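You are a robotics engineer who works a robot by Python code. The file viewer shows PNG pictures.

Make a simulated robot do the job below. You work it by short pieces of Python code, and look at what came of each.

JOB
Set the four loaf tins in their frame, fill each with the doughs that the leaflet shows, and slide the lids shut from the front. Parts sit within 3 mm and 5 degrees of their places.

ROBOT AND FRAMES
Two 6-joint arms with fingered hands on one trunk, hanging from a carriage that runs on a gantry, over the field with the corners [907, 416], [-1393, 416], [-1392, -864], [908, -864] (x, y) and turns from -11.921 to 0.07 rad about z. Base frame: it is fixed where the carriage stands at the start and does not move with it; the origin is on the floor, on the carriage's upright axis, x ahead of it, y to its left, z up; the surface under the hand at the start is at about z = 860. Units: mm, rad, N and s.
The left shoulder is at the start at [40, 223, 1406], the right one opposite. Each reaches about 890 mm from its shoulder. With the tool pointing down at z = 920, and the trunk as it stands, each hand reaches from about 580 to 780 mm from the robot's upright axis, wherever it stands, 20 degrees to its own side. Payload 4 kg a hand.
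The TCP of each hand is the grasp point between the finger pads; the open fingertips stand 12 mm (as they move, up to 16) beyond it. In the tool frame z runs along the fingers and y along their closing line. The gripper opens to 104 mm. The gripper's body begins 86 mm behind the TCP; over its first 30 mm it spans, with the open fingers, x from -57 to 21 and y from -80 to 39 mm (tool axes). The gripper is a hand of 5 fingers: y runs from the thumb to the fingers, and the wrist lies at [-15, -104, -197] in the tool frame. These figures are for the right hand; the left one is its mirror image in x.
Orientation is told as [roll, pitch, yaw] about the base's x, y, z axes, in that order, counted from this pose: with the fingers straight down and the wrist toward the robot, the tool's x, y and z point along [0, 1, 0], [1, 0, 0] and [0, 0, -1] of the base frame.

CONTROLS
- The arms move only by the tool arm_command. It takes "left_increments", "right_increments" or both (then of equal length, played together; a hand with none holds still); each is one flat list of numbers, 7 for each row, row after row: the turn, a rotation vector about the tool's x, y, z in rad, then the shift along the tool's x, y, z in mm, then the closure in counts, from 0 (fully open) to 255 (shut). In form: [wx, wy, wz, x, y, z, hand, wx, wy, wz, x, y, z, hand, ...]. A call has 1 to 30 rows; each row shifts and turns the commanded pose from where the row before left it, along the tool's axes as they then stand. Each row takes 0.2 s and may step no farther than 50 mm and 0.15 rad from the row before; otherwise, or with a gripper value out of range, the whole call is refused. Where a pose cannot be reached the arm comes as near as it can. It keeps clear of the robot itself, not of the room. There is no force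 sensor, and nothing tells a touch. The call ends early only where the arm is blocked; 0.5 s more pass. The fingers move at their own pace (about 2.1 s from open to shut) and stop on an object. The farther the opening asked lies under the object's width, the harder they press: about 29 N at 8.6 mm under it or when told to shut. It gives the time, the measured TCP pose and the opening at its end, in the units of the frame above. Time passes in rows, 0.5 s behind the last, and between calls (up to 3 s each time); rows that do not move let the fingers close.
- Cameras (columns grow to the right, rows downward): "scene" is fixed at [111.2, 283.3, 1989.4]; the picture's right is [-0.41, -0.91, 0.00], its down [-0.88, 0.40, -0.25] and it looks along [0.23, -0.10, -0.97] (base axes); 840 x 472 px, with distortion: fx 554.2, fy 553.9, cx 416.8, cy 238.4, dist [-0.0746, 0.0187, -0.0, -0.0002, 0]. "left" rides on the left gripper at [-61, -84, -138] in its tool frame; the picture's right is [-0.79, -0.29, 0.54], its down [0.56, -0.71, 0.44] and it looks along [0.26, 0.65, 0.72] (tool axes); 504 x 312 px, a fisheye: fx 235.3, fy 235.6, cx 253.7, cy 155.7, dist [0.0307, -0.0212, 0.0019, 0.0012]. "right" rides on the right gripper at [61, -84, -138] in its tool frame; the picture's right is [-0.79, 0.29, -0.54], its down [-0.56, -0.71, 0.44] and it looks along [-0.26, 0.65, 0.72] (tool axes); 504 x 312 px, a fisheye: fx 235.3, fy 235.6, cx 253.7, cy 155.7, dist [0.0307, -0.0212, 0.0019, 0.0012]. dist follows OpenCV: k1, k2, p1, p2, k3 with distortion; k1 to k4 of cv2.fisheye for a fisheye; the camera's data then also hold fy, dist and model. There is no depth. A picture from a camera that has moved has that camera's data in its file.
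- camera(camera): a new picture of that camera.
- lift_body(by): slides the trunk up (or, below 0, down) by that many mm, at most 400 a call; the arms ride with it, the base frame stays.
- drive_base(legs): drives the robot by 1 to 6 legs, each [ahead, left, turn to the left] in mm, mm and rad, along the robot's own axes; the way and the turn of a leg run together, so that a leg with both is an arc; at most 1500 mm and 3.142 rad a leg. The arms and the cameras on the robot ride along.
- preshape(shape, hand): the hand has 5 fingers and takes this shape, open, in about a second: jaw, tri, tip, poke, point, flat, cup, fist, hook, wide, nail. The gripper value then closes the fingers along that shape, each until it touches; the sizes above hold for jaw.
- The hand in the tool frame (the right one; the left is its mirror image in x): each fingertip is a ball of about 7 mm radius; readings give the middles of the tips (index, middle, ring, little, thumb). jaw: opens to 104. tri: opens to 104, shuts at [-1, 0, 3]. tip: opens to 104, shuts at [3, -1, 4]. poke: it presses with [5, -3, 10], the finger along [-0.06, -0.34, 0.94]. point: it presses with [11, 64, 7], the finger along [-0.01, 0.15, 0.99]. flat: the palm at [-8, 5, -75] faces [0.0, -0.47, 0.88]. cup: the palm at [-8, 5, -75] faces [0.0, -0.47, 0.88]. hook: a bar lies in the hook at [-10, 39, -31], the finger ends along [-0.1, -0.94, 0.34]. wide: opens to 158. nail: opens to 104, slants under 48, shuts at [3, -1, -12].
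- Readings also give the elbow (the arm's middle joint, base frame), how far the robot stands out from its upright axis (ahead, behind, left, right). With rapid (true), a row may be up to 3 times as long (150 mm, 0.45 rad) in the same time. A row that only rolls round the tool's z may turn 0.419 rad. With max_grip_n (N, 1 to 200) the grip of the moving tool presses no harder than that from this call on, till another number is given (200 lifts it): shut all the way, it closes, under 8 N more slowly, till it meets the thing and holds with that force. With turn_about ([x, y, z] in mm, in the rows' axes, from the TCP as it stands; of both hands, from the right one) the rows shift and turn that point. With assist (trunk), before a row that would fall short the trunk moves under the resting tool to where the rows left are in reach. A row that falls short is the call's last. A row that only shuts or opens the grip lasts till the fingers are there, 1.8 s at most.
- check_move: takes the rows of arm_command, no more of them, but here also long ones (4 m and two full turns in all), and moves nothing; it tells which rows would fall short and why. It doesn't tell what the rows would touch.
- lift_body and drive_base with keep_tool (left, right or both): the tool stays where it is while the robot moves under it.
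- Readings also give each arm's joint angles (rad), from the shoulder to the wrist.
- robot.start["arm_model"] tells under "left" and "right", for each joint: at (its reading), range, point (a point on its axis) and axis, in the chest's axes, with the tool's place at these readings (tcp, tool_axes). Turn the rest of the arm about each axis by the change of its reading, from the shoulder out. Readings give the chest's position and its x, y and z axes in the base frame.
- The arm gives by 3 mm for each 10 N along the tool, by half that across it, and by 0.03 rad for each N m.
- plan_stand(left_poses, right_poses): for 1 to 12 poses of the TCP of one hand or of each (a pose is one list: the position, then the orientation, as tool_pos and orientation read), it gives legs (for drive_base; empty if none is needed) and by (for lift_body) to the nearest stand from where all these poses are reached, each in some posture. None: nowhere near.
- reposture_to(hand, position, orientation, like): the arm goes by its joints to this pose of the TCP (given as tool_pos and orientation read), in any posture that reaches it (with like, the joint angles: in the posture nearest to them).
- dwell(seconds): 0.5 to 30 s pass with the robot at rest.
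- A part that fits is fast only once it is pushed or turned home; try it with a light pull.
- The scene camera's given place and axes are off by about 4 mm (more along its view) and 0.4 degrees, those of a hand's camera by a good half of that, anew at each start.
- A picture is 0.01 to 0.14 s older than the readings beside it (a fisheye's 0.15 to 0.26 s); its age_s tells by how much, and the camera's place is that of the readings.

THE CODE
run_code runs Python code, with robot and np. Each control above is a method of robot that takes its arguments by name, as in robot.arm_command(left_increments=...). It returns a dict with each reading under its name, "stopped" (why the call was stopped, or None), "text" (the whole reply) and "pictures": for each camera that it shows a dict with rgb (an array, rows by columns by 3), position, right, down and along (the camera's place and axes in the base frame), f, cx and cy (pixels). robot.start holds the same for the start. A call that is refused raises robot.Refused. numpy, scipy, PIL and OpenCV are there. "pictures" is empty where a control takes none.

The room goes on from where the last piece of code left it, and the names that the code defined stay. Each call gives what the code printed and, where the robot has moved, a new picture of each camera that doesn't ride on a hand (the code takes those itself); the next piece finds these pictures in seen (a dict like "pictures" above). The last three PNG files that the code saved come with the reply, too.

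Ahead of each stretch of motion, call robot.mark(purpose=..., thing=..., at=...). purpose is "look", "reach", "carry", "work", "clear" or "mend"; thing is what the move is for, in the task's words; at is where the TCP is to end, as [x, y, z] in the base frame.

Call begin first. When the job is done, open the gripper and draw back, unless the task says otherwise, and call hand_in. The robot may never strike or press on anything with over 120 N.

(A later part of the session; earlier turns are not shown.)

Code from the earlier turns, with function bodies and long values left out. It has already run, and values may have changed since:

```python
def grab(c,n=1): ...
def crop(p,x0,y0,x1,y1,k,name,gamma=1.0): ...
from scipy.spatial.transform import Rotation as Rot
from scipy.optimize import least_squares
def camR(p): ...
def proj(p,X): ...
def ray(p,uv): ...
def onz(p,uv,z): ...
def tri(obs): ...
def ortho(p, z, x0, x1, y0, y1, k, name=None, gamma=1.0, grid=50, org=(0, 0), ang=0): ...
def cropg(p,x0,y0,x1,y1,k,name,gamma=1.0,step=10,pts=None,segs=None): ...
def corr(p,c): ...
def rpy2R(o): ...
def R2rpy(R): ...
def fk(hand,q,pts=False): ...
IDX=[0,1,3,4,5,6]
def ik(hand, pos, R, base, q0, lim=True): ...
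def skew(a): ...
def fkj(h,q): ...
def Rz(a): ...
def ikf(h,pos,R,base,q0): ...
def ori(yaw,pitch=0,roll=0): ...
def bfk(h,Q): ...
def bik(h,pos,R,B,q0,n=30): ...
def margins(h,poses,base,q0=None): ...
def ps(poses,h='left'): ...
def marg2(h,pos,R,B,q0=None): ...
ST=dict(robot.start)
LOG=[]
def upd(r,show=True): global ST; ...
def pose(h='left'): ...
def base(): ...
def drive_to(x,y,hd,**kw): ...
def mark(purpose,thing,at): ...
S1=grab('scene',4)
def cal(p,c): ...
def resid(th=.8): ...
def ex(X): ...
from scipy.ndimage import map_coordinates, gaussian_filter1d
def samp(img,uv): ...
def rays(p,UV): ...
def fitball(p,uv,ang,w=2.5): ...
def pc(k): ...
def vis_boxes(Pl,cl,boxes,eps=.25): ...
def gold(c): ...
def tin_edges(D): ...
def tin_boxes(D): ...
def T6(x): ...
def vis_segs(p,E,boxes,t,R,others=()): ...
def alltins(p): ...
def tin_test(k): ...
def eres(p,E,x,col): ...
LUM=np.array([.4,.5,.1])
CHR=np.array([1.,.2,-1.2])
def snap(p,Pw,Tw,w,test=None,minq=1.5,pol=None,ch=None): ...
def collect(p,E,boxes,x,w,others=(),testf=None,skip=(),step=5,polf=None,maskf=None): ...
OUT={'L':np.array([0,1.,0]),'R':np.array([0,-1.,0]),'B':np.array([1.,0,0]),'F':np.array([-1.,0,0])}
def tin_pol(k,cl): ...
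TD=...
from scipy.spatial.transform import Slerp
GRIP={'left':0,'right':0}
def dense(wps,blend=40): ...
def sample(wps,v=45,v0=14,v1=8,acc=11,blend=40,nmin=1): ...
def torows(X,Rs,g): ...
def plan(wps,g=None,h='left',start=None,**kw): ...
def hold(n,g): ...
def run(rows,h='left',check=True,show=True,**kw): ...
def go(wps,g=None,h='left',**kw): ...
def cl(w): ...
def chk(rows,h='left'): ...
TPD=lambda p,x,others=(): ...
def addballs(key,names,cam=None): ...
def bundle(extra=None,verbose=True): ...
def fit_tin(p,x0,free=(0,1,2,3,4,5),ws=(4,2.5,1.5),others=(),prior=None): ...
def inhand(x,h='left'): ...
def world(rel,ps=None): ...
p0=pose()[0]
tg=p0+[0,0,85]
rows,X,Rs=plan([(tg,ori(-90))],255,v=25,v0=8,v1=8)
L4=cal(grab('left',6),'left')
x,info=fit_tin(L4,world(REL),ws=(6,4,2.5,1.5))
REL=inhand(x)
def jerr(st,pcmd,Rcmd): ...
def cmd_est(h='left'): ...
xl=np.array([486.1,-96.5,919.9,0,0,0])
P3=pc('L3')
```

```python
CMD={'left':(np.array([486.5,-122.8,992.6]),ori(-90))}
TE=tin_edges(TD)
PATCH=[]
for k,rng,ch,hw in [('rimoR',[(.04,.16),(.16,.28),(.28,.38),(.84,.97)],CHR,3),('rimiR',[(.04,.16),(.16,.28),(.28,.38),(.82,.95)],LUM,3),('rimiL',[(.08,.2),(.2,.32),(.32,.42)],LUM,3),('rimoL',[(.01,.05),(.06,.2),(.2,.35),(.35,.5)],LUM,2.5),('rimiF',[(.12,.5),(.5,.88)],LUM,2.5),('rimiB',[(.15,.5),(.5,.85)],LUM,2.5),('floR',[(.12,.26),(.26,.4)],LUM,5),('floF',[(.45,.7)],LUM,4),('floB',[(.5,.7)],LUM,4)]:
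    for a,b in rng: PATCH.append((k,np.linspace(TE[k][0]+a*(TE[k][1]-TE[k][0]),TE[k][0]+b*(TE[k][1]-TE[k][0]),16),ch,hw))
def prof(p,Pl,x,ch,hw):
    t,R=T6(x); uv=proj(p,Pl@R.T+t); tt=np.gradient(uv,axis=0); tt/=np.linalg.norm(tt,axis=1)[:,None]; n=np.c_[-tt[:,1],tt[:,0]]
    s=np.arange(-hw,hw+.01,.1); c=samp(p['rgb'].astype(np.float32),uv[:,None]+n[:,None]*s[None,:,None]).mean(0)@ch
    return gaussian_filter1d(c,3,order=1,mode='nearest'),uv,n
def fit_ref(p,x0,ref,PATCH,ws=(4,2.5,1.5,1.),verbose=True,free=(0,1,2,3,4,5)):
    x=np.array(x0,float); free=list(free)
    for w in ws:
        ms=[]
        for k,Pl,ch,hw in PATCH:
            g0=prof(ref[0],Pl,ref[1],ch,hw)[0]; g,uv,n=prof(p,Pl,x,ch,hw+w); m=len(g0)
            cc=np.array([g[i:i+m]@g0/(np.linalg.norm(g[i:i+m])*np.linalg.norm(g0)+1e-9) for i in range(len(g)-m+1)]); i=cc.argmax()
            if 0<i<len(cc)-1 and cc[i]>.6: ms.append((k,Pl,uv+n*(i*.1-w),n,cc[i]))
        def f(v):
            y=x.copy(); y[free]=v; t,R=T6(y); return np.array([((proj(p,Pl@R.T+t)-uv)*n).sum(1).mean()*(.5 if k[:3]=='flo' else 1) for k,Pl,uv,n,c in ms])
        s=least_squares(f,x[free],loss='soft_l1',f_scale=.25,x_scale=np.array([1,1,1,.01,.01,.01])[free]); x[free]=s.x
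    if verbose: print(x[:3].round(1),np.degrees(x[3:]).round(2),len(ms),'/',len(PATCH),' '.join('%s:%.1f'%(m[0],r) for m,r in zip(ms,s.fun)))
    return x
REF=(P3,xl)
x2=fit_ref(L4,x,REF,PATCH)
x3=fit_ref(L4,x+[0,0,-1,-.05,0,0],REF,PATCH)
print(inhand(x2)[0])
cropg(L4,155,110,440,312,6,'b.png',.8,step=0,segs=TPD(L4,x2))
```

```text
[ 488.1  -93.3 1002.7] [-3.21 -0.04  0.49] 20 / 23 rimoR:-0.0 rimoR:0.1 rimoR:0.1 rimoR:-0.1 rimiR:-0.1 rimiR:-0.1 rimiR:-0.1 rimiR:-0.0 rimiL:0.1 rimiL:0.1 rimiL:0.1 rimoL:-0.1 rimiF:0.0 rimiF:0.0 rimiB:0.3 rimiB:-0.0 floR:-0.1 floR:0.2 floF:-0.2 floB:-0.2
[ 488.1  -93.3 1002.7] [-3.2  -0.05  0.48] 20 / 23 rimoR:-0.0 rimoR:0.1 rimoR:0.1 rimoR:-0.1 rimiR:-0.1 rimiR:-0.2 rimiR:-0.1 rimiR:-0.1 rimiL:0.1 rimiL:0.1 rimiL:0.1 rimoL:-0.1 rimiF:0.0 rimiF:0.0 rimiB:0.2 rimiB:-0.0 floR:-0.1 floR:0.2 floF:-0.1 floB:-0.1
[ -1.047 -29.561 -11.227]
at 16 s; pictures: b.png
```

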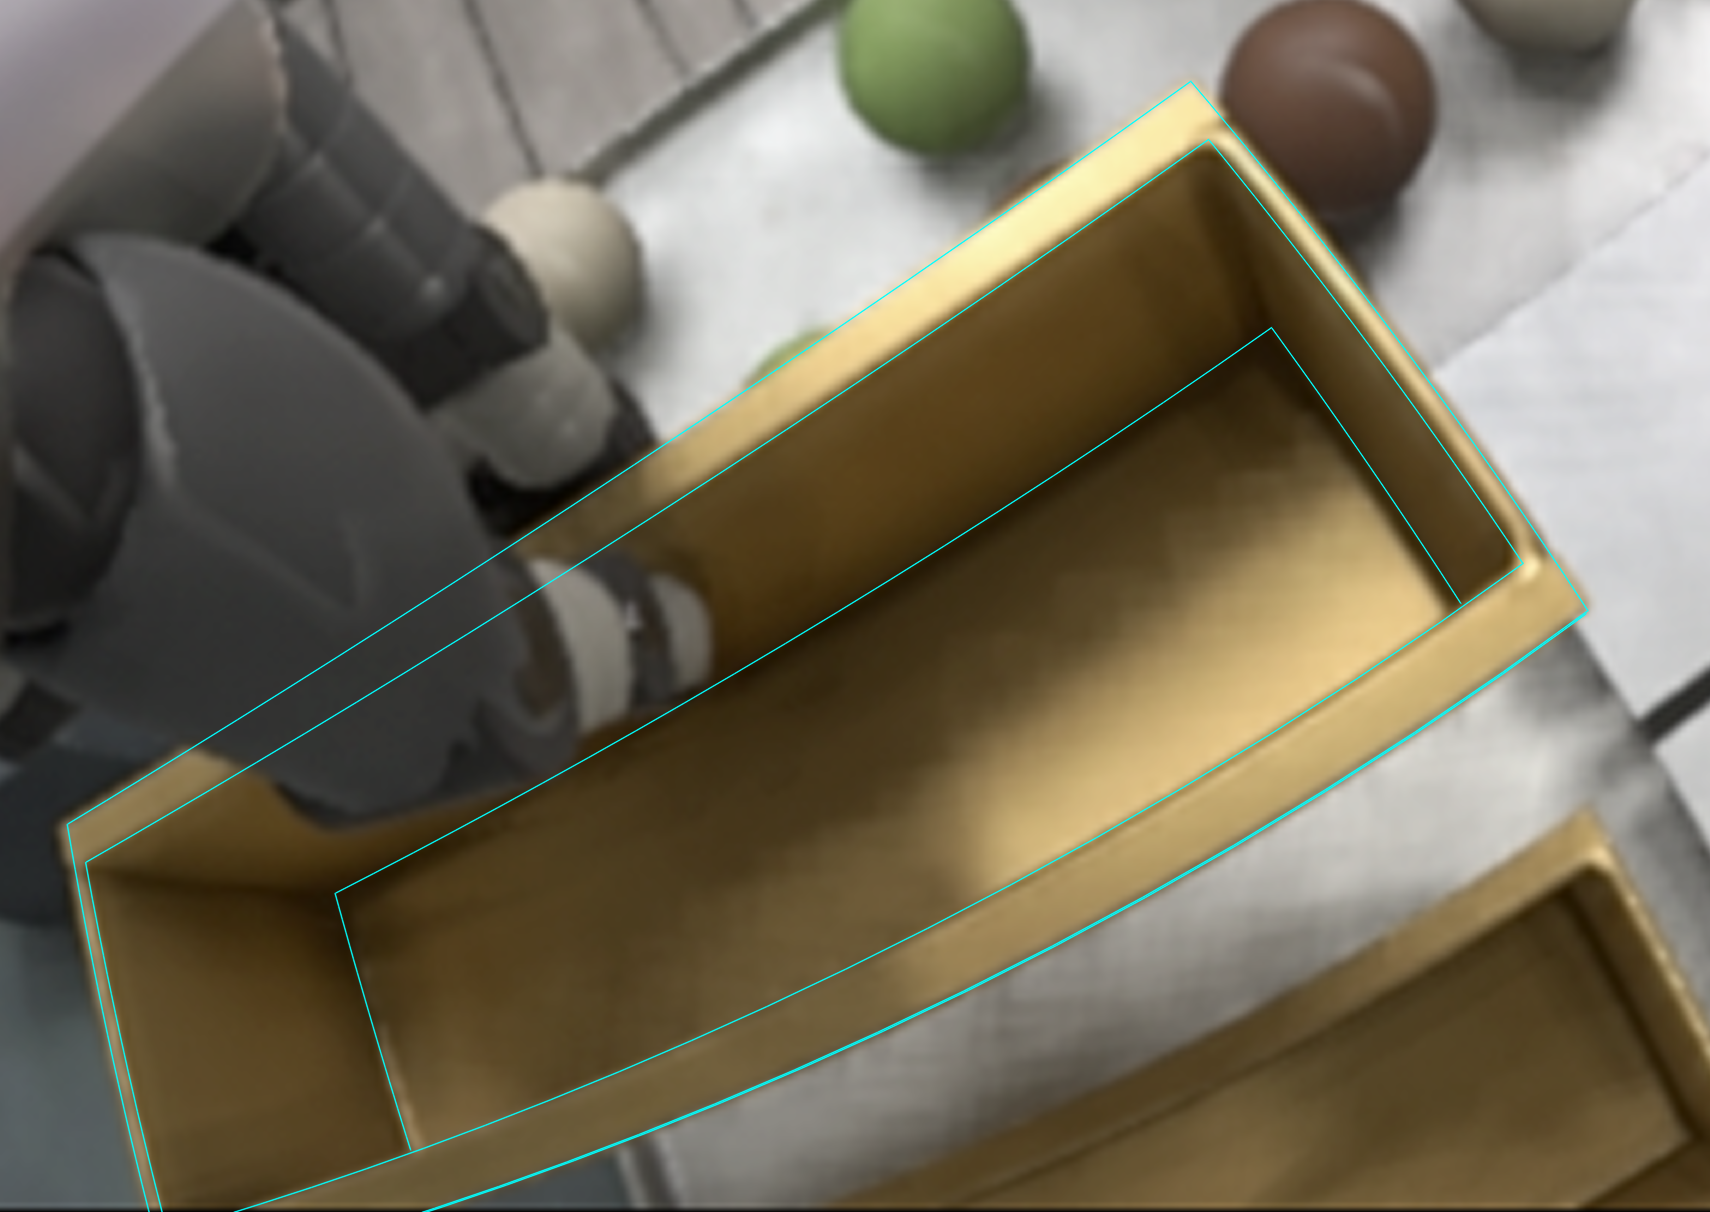

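```python
REL=inhand(x2)
FD=dict(P=80.,dw=20.,li=88.,rt=4.,hw=163.,zd=877.,zr=885.)
def fr_edges(D):
    E={}
    for i in range(4):
        c=(1.5-i)*D['P']; hw=(D['P']-D['dw'])/2
        E['c%dL'%i]=((-D['li']+4,c+hw,D['zd']),(D['li']-4,c+hw,D['zd'])); E['c%dR'%i]=((-D['li']+4,c-hw,D['zd']),(D['li']-4,c-hw,D['zd']))
    for s,n in((1,'B'),(-1,'F')):
        E['ri'+n]=((s*D['li'],-D['hw'],D['zr']),(s*D['li'],D['hw'],D['zr'])); E['ro'+n]=((s*(D['li']+D['rt']),-D['hw'],D['zr']),(s*(D['li']+D['rt']),D['hw'],D['zr']))
    E['soL']=((-D['li'],D['hw'],D['zd']),(D['li'],D['hw'],D['zd'])); E['soR']=((-D['li'],-D['hw'],D['zd']),(D['li'],-D['hw'],D['zd']))
    return {k:np.array(v,float) for k,v in E.items()}
def fr_pol(k,cl):
    if k[0]=='c': return OUT[k[-1]],LUM
    if k[:2]=='ri': return OUT[k[-1]],LUM
    return 'no',None
def segsof(E,x):
    t,R=T6(x); return [(R@A+t,R@B+t) for A,B in E.values()]
S1c=cal(S1,'scene')
cs=np.array([onz(S1c,uv,885) for uv in [(206.3,293),(337,203.2),(388.6,269.7),(253.3,365.5)]]); print(cs)
FR=np.r_[cs.mean(0)[:2],0,0,0,np.radians(11.9)]
fk_=['P','dw','li']
for w in (1.5,1.):
    col=collect(S1c,fr_edges(FD),[],FR,w,polf=fr_pol)
    def f(v):
        D=dict(FD); D.update(zip(fk_,v[3:])); return eres(S1c,fr_edges(D),np.r_[v[:2],0,0,0,v[2]],col)
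    s=least_squares(f,np.r_[FR[[0,1,5]],[FD[k] for k in fk_]],loss='cauchy',f_scale=.3,x_scale='jac'); FR[[0,1,5]]=s.x[:3]; FD.update(zip(fk_,s.x[3:]))
    print(FR[:2],np.degrees(FR[5]),FD,{c[0]:round(float(np.median(eres(S1c,fr_edges(FD),FR,[c]))),2) for c in col})
cropg(S1c,195,195,405,375,7,'a.png',.55,step=0,segs=segsof(fr_edges(FD),FR))
cropg(pc('L0'),160,220,340,312,8,'b.png',.5,step=0,segs=segsof(fr_edges(FD),FR))
```

```text
[[456.982 596.807 885.   ]
 [523.434 278.716 885.   ]
 [346.547 237.523 885.   ]
 [280.964 559.246 885.   ]]
[402.887 417.807] 12.069522499984272 {'P': np.float64(80.53908231307075), 'dw': np.float64(19.271997049057237), 'li': np.float64(88.97224864141864), 'rt': 4.0, 'hw': 163.0, 'zd': 877.0, 'zr': 885.0} {'c0L': 0.05, 'c0R': 0.04, 'c1L': -0.16, 'c1R': -0.02, 'c2L': -0.42, 'c2R': -0.02, 'c3L': 0.12, 'c3R': -0.0, 'riB': 0.0, 'riF': 0.01}
[402.883 417.825] 12.075497797646896 {'P': np.float64(80.53327543430811), 'dw': np.float64(19.258148893315923), 'li': np.float64(88.96666483719552), 'rt': 4.0, 'hw': 163.0, 'zd': 877.0, 'zr': 885.0} {'c0L': 0.09, 'c0R': 0.09, 'c1L': -0.11, 'c1R': -0.01, 'c2L': -0.51, 'c2R': -0.01, 'c3L': 0.09, 'c3R': -0.01, 'riB': -0.0, 'riF': 0.01}
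at 16 s; pictures: a.png, b.png
```

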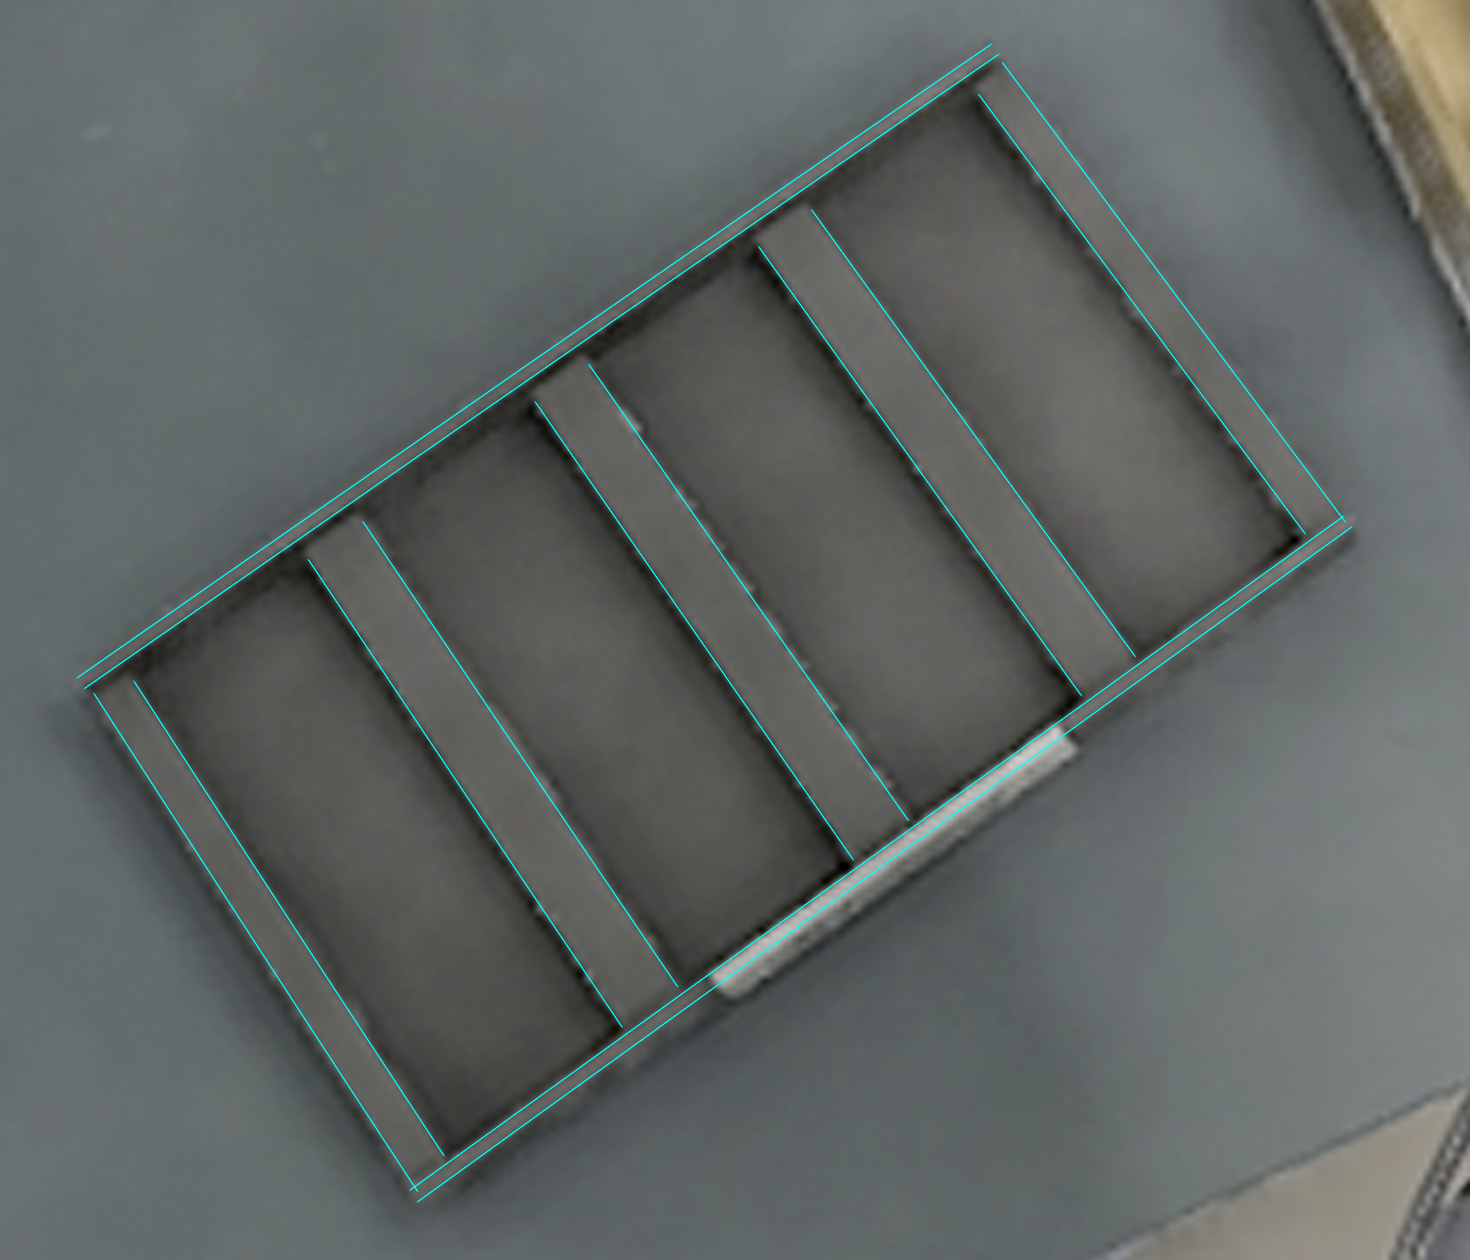

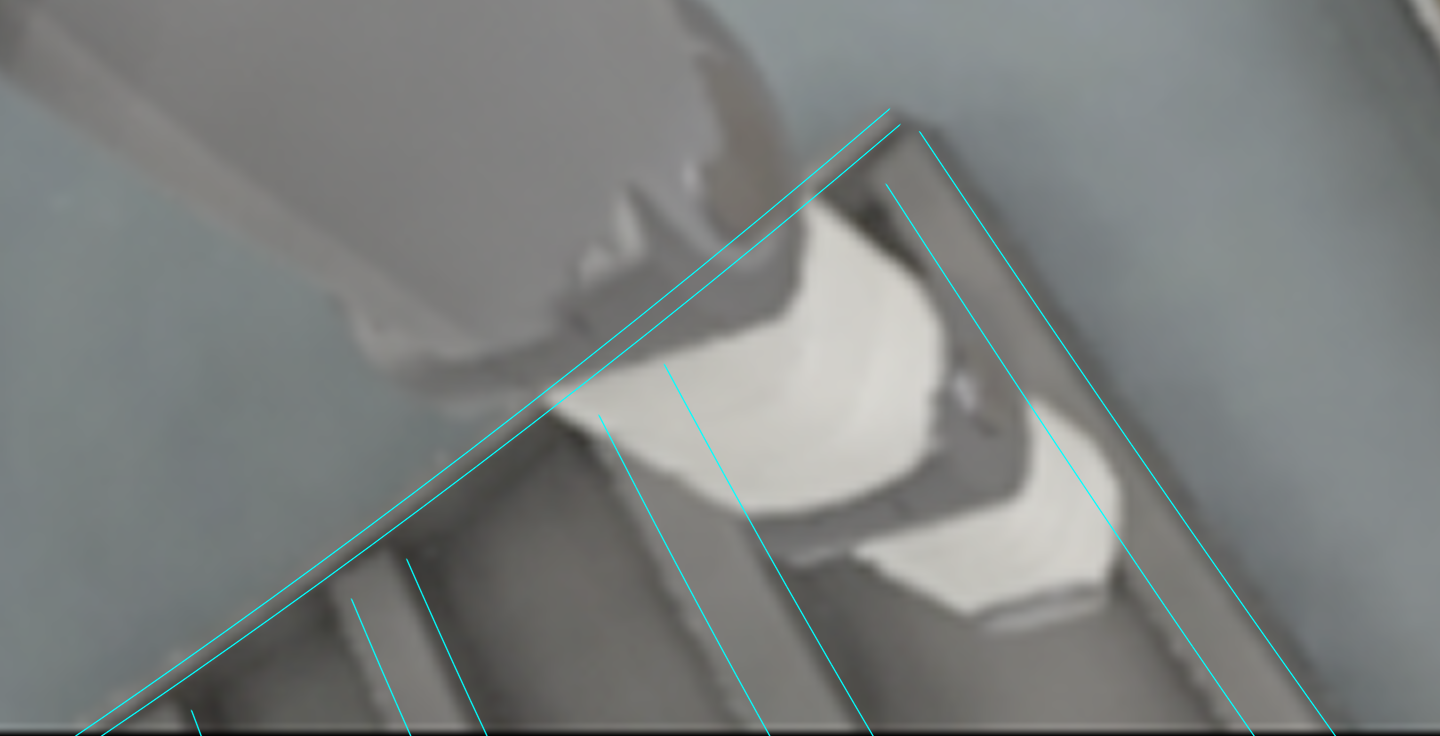

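```python
FD.update(zd=884.,zr=890.)
def fit_frame(ps_,keys,ws=(2,1.3),masks=None,verbose=True):
    global FR
    for w in ws:
        cols=[collect(p,fr_edges(FD),[],FR,w,others=(masks or {}).get(i,()),polf=fr_pol) for i,p in enumerate(ps_)]
        def f(v):
            D=dict(FD); D.update(zip(keys,v[3:])); return np.concatenate([eres(p,fr_edges(D),np.r_[v[:2],0,0,0,v[2]],c) for p,c in zip(ps_,cols)])
        s=least_squares(f,np.r_[FR[[0,1,5]],[FD[k] for k in keys]],loss='cauchy',f_scale=.3,x_scale='jac'); FR=FR.copy(); FR[[0,1,5]]=s.x[:3]; FD.update(zip(keys,map(float,s.x[3:])))
    if verbose:
        print(FR[:2],np.degrees(FR[5]).round(2),{k:round(float(v),1) for k,v in FD.items()})
        for p,col in zip(ps_,cols): print('  ',{c[0]:round(float(np.median(eres(p,fr_edges(FD),FR,[c]))),2) for c in col})
fit_frame([S1c],['P','dw','li'])
def cell(i,z,du=0,dv=0): return np.r_[FR[:2],0]+Rz(FR[5])@np.array([du,(1.5-i)*80+dv,0])+[0,0,z]
def toolfor(t,Rt,rel=None):
    rel=rel or REL; R=Rt@rel[1].T; return np.array(t)-R@rel[0],R
def plan(wps,g=None,h='left',tail=(),**kw):
    X,Rs=sample([CMD[h]]+list(wps),**kw)
    for fr in tail:   # finer last steps
        X=np.insert(X,-1,X[-2]+fr*(X[-1]-X[-2]),0); Rs=np.insert(Rs,-1,Slerp([0,1],Rot.from_matrix(Rs[-2:]))(fr).as_matrix(),0)
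    if g is None: g=GRIP[h]
    if callable(g): g=[g(i,len(X)-1,X[i+1]) for i in range(len(X)-1)]
    return torows(X,Rs,g),X,Rs
def run(rows,h='left',check=True,show=True,**kw):
    if check:
        ok,t=chk(rows,h)
        if not ok: raise RuntimeError(t)
    for i in range(0,len(rows),30):
        part=rows[i:i+30]; r=upd(robot.arm_command(**{h+'_increments':[v for x in part for v in x]},**kw),show); GRIP[h]=part[-1][6]
        p,R=CMD[h]
        for x in part: p=p+R@np.array(x[3:6]); R=R@Rot.from_rotvec(x[:3]).as_matrix()
        CMD[h]=(p,R)
        if r.get('stopped') or 'short' in r['text']: print(r['text']); raise RuntimeError('stopped: '+str(r['stopped']))
    if show: print('   rows',len(rows),'meas-cmd',(pose(h)[0]-CMD[h][0]).round(1),np.degrees(Rot.from_matrix(pose(h)[1]@CMD[h][1].T).as_rotvec()).round(2))
    return r
def go(wps,g=None,h='left',settle=0,**kw):
    rows,X,Rs=plan(wps,g,h,**kw); return run(rows+hold(settle,rows[-1][6]),h)
def preview(X,Rs,h='left',every=2):
    q=np.array(ST[h+'_joint angles'])[IDX]
    for i in list(range(0,len(X)-1,every))+[len(X)-1]:
        q,m=bik(h,X[i:i+1],Rs[i],[base()],q); q=q[0]; print(i,X[i].round(0),q.round(2),m.round(2))
ph,Rh=toolfor(cell(0,963),Rz(FR[5]))
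rows,X,Rs=plan([(ph+[0,0,40],Rh),(ph,Rh)],255,v=42,tail=(.6,.6,.6)); print(len(rows),chk(rows)); preview(X,Rs)
```

```text
[401.585 417.089] 12.06 {'P': 80.0, 'dw': 19.2, 'li': 88.6, 'rt': 4.0, 'hw': 163.0, 'zd': 884.0, 'zr': 890.0}
   {'c0L': 0.01, 'c0R': 0.08, 'c1L': -0.09, 'c1R': -0.01, 'c2L': -0.49, 'c2R': -0.01, 'c3L': 0.11, 'c3R': -0.01, 'riB': 0.01, 'riF': -0.0}
22 (True, 'every row is in reach')
0 [ 486. -123.  993.] [ 0.73 -0.12  1.1   0.48 -1.53 -1.07] [0.28]
2 [481. -88. 992.] [ 0.66 -0.07  1.23  0.52 -1.6  -1.05] [0.33]
4 [469. -15. 992.] [ 0.53  0.07  1.45  0.64 -1.68 -1.01] [0.33]
6 [455.  67. 992.] [ 0.41  0.27  1.62  0.84 -1.69 -0.95] [0.31]
8 [442. 149. 992.] [ 0.27  0.52  1.71  1.07 -1.61 -0.92] [0.4]
10 [429. 230. 991.] [ 0.11  0.8   1.74  1.32 -1.43 -0.94] [0.58]
12 [415. 312. 991.] [-0.08  1.09  1.68  1.61 -1.21 -1.06] [0.79]
14 [402. 393. 991.] [-0.29  1.34  1.54  1.96 -1.04 -1.31] [0.86]
16 [389. 474. 990.] [-0.4   1.45  1.31  2.22 -1.07 -1.59] [0.64]
18 [383. 506. 959.] [-0.22  1.27  1.14  2.02 -1.22 -1.64] [0.79]
20 [383. 506. 952.] [-0.19  1.24  1.12  1.98 -1.24 -1.64] [0.77]
22 [383. 506. 950.] [-0.19  1.24  1.12  1.97 -1.24 -1.64] [0.77]
at 16 s; pictures: scene
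```

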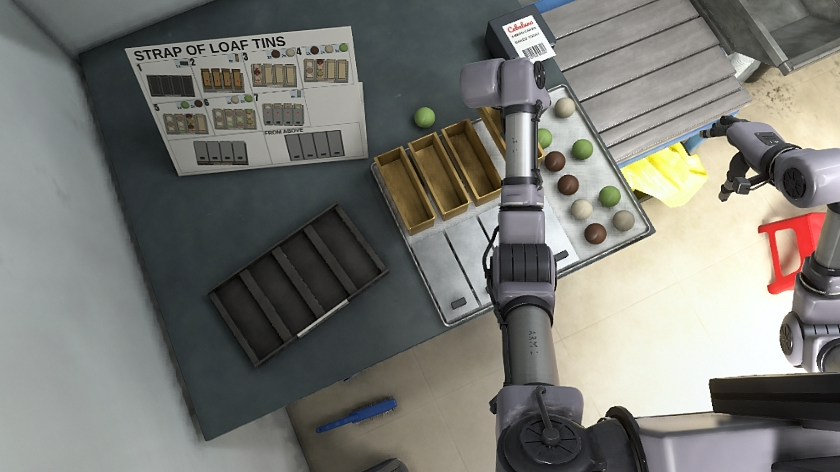

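```python
mark('carry','first loaf tin',ph)
run(rows+hold(1,255)); print(ST['left_elbow'],ST['stands out'],ST['chest position'])
L5r=grab('left',8); L5=cal(L5r,'left'); S5=cal(grab('scene',3),'scene')
x5=fit_ref(L5,world(REL),REF,PATCH); print(inhand(x5)[0],REL[0])
cropg(L5,140,0,504,312,4,'a.png',.6,step=0,segs=TPD(L5,x5)+segsof(fr_edges(FD),FR))
cropg(S5,170,195,405,385,6,'b.png',.6,step=0,segs=TPD(S5,x5)+segsof(fr_edges(FD),FR))
```

```text
t 20.7 L [383.2, 506.1, 950.3] [ -0.11   3.04 -78.55] w 0.2 q [-0.187  1.234  1.134  1.965 -1.237 -1.632]
   rows 23 meas-cmd [-0.1 -0.2  0.1] [-0.13  0.02 -0.06]
[103.0, 500.4, 1290.1] [555.0, 94.0, 797.0, 383.0] [-141.4, 12.0, 1406.1]
[375.1 535.5 963.5] [-1.79  0.6  14.64] 18 / 23 rimoR:0.6 rimoR:0.3 rimoR:0.4 rimoR:-0.0 rimiR:-0.7 rimiR:-0.5 rimiR:-0.6 rimiR:-0.5 rimoL:-0.2 rimoL:-0.0 rimoL:0.4 rimoL:0.4 rimiF:-0.1 rimiF:0.0 rimiB:0.1 rimiB:0.0 floR:-0.1 floR:0.1
[ -2.129 -31.044 -11.546] [ -1.047 -29.561 -11.227]
at 21 s; pictures: scene, a.png, b.png
```

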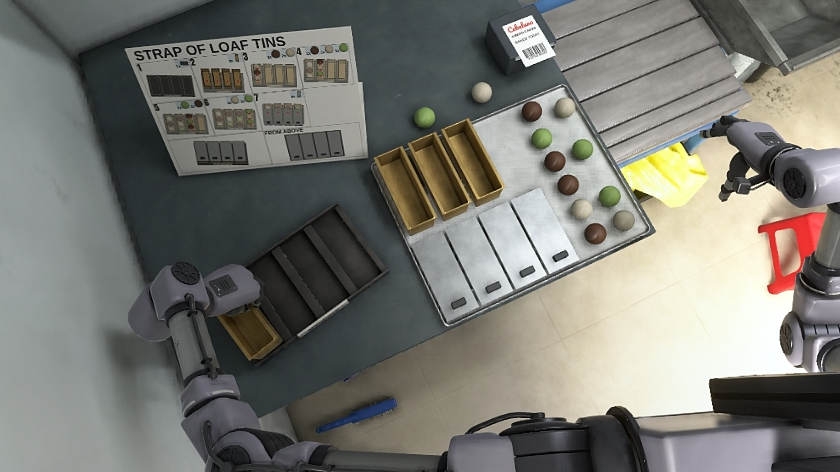

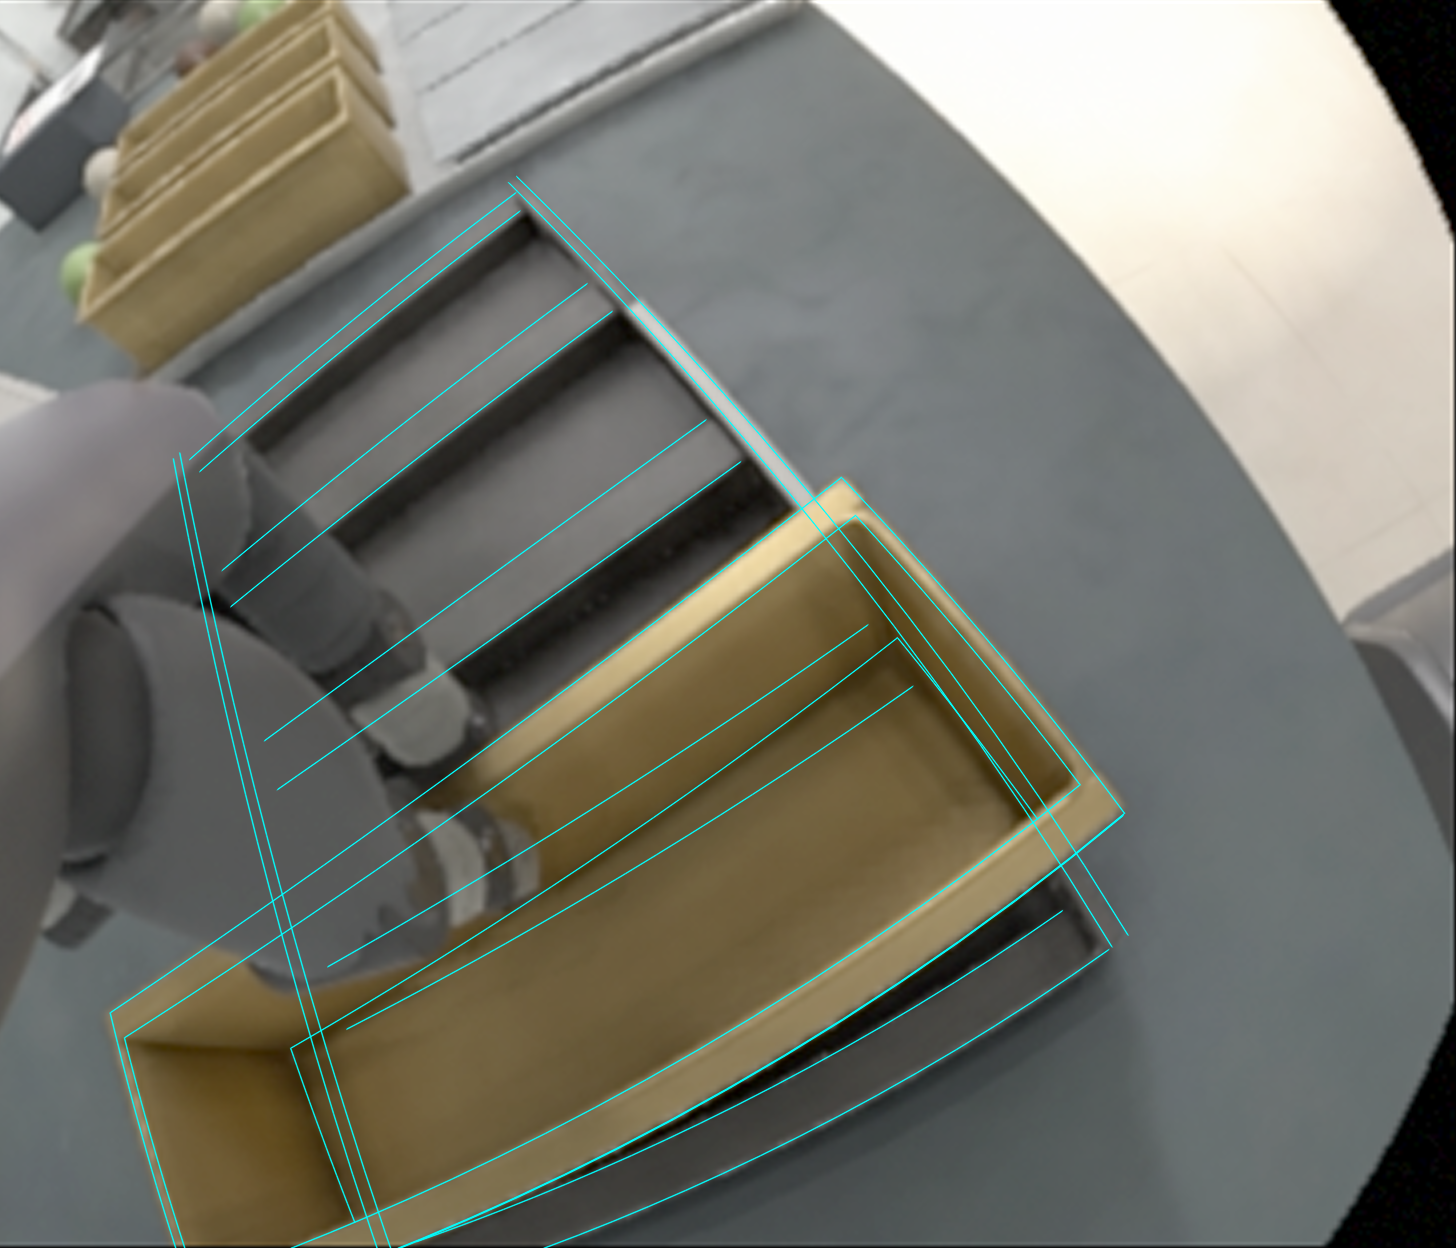

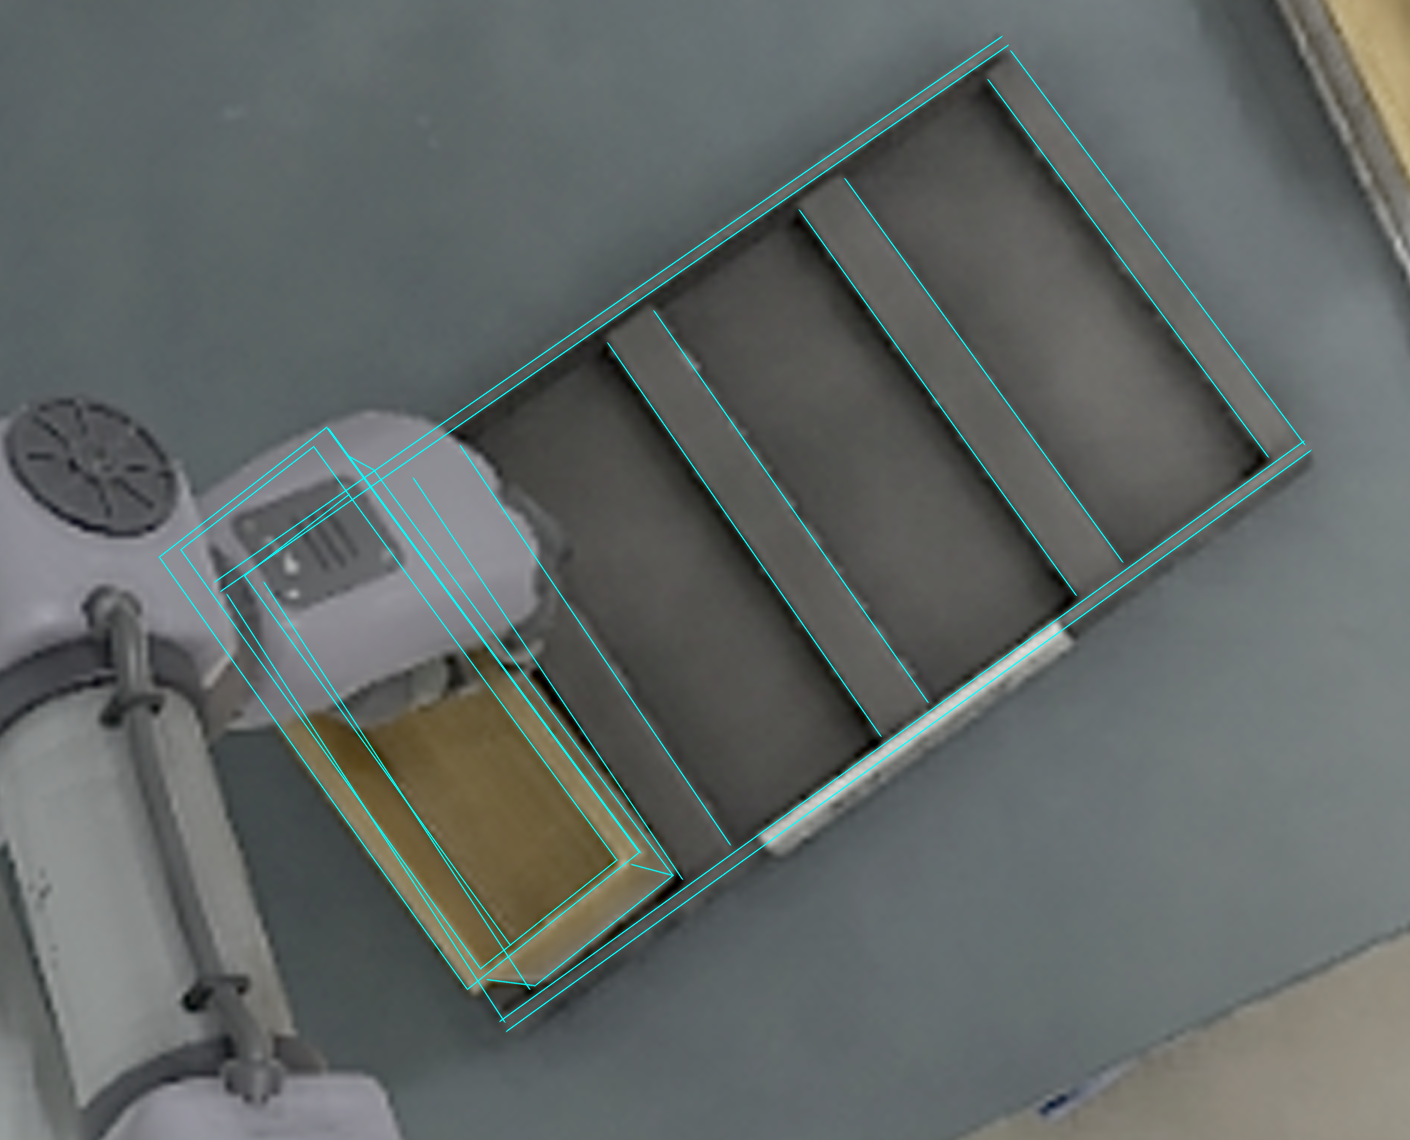

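```python
print(ST['left_fingertips'],LOG[-2]['left_fingertips'])
x5b,info=fit_tin(L5,x5,ws=(2,1.5)); print(x5b[:3],np.degrees(x5b[3:]),info)
cropg(L5,300,105,440,260,9,'a.png',.7,step=0,segs=TPD(L5,x5))
cropg(L5,150,0,350,110,9,'b.png',.8,step=0)
cropg(L5,155,215,300,312,10,'c.png',.6,step=0,segs=TPD(L5,x5))
```

```text
[[-5.9, 4.4, 4.1], [10.5, 3.0, 3.1], [27.1, -4.8, -65.8], [42.6, -6.6, -70.2], [-1.0, -8.0, 2.8]] [[-5.9, 4.4, 4.1], [10.4, 4.2, 3.2], [27.1, -4.8, -65.8], [42.6, -6.6, -70.2], [-0.4, -7.6, 3.4]]
[374.512 535.237 963.309] [-2.444 -0.199 15.087] {'rimuL': (38, 0.05), 'rimoR': (40, 0.1), 'rimiR': (33, -1.24), 'rimoB': (16, -0.13), 'rimiB': (14, 0.31), 'rimoF': (22, -0.14), 'rimiF': (17, 0.97)}
at 21 s; pictures: a.png, b.png, c.png
```

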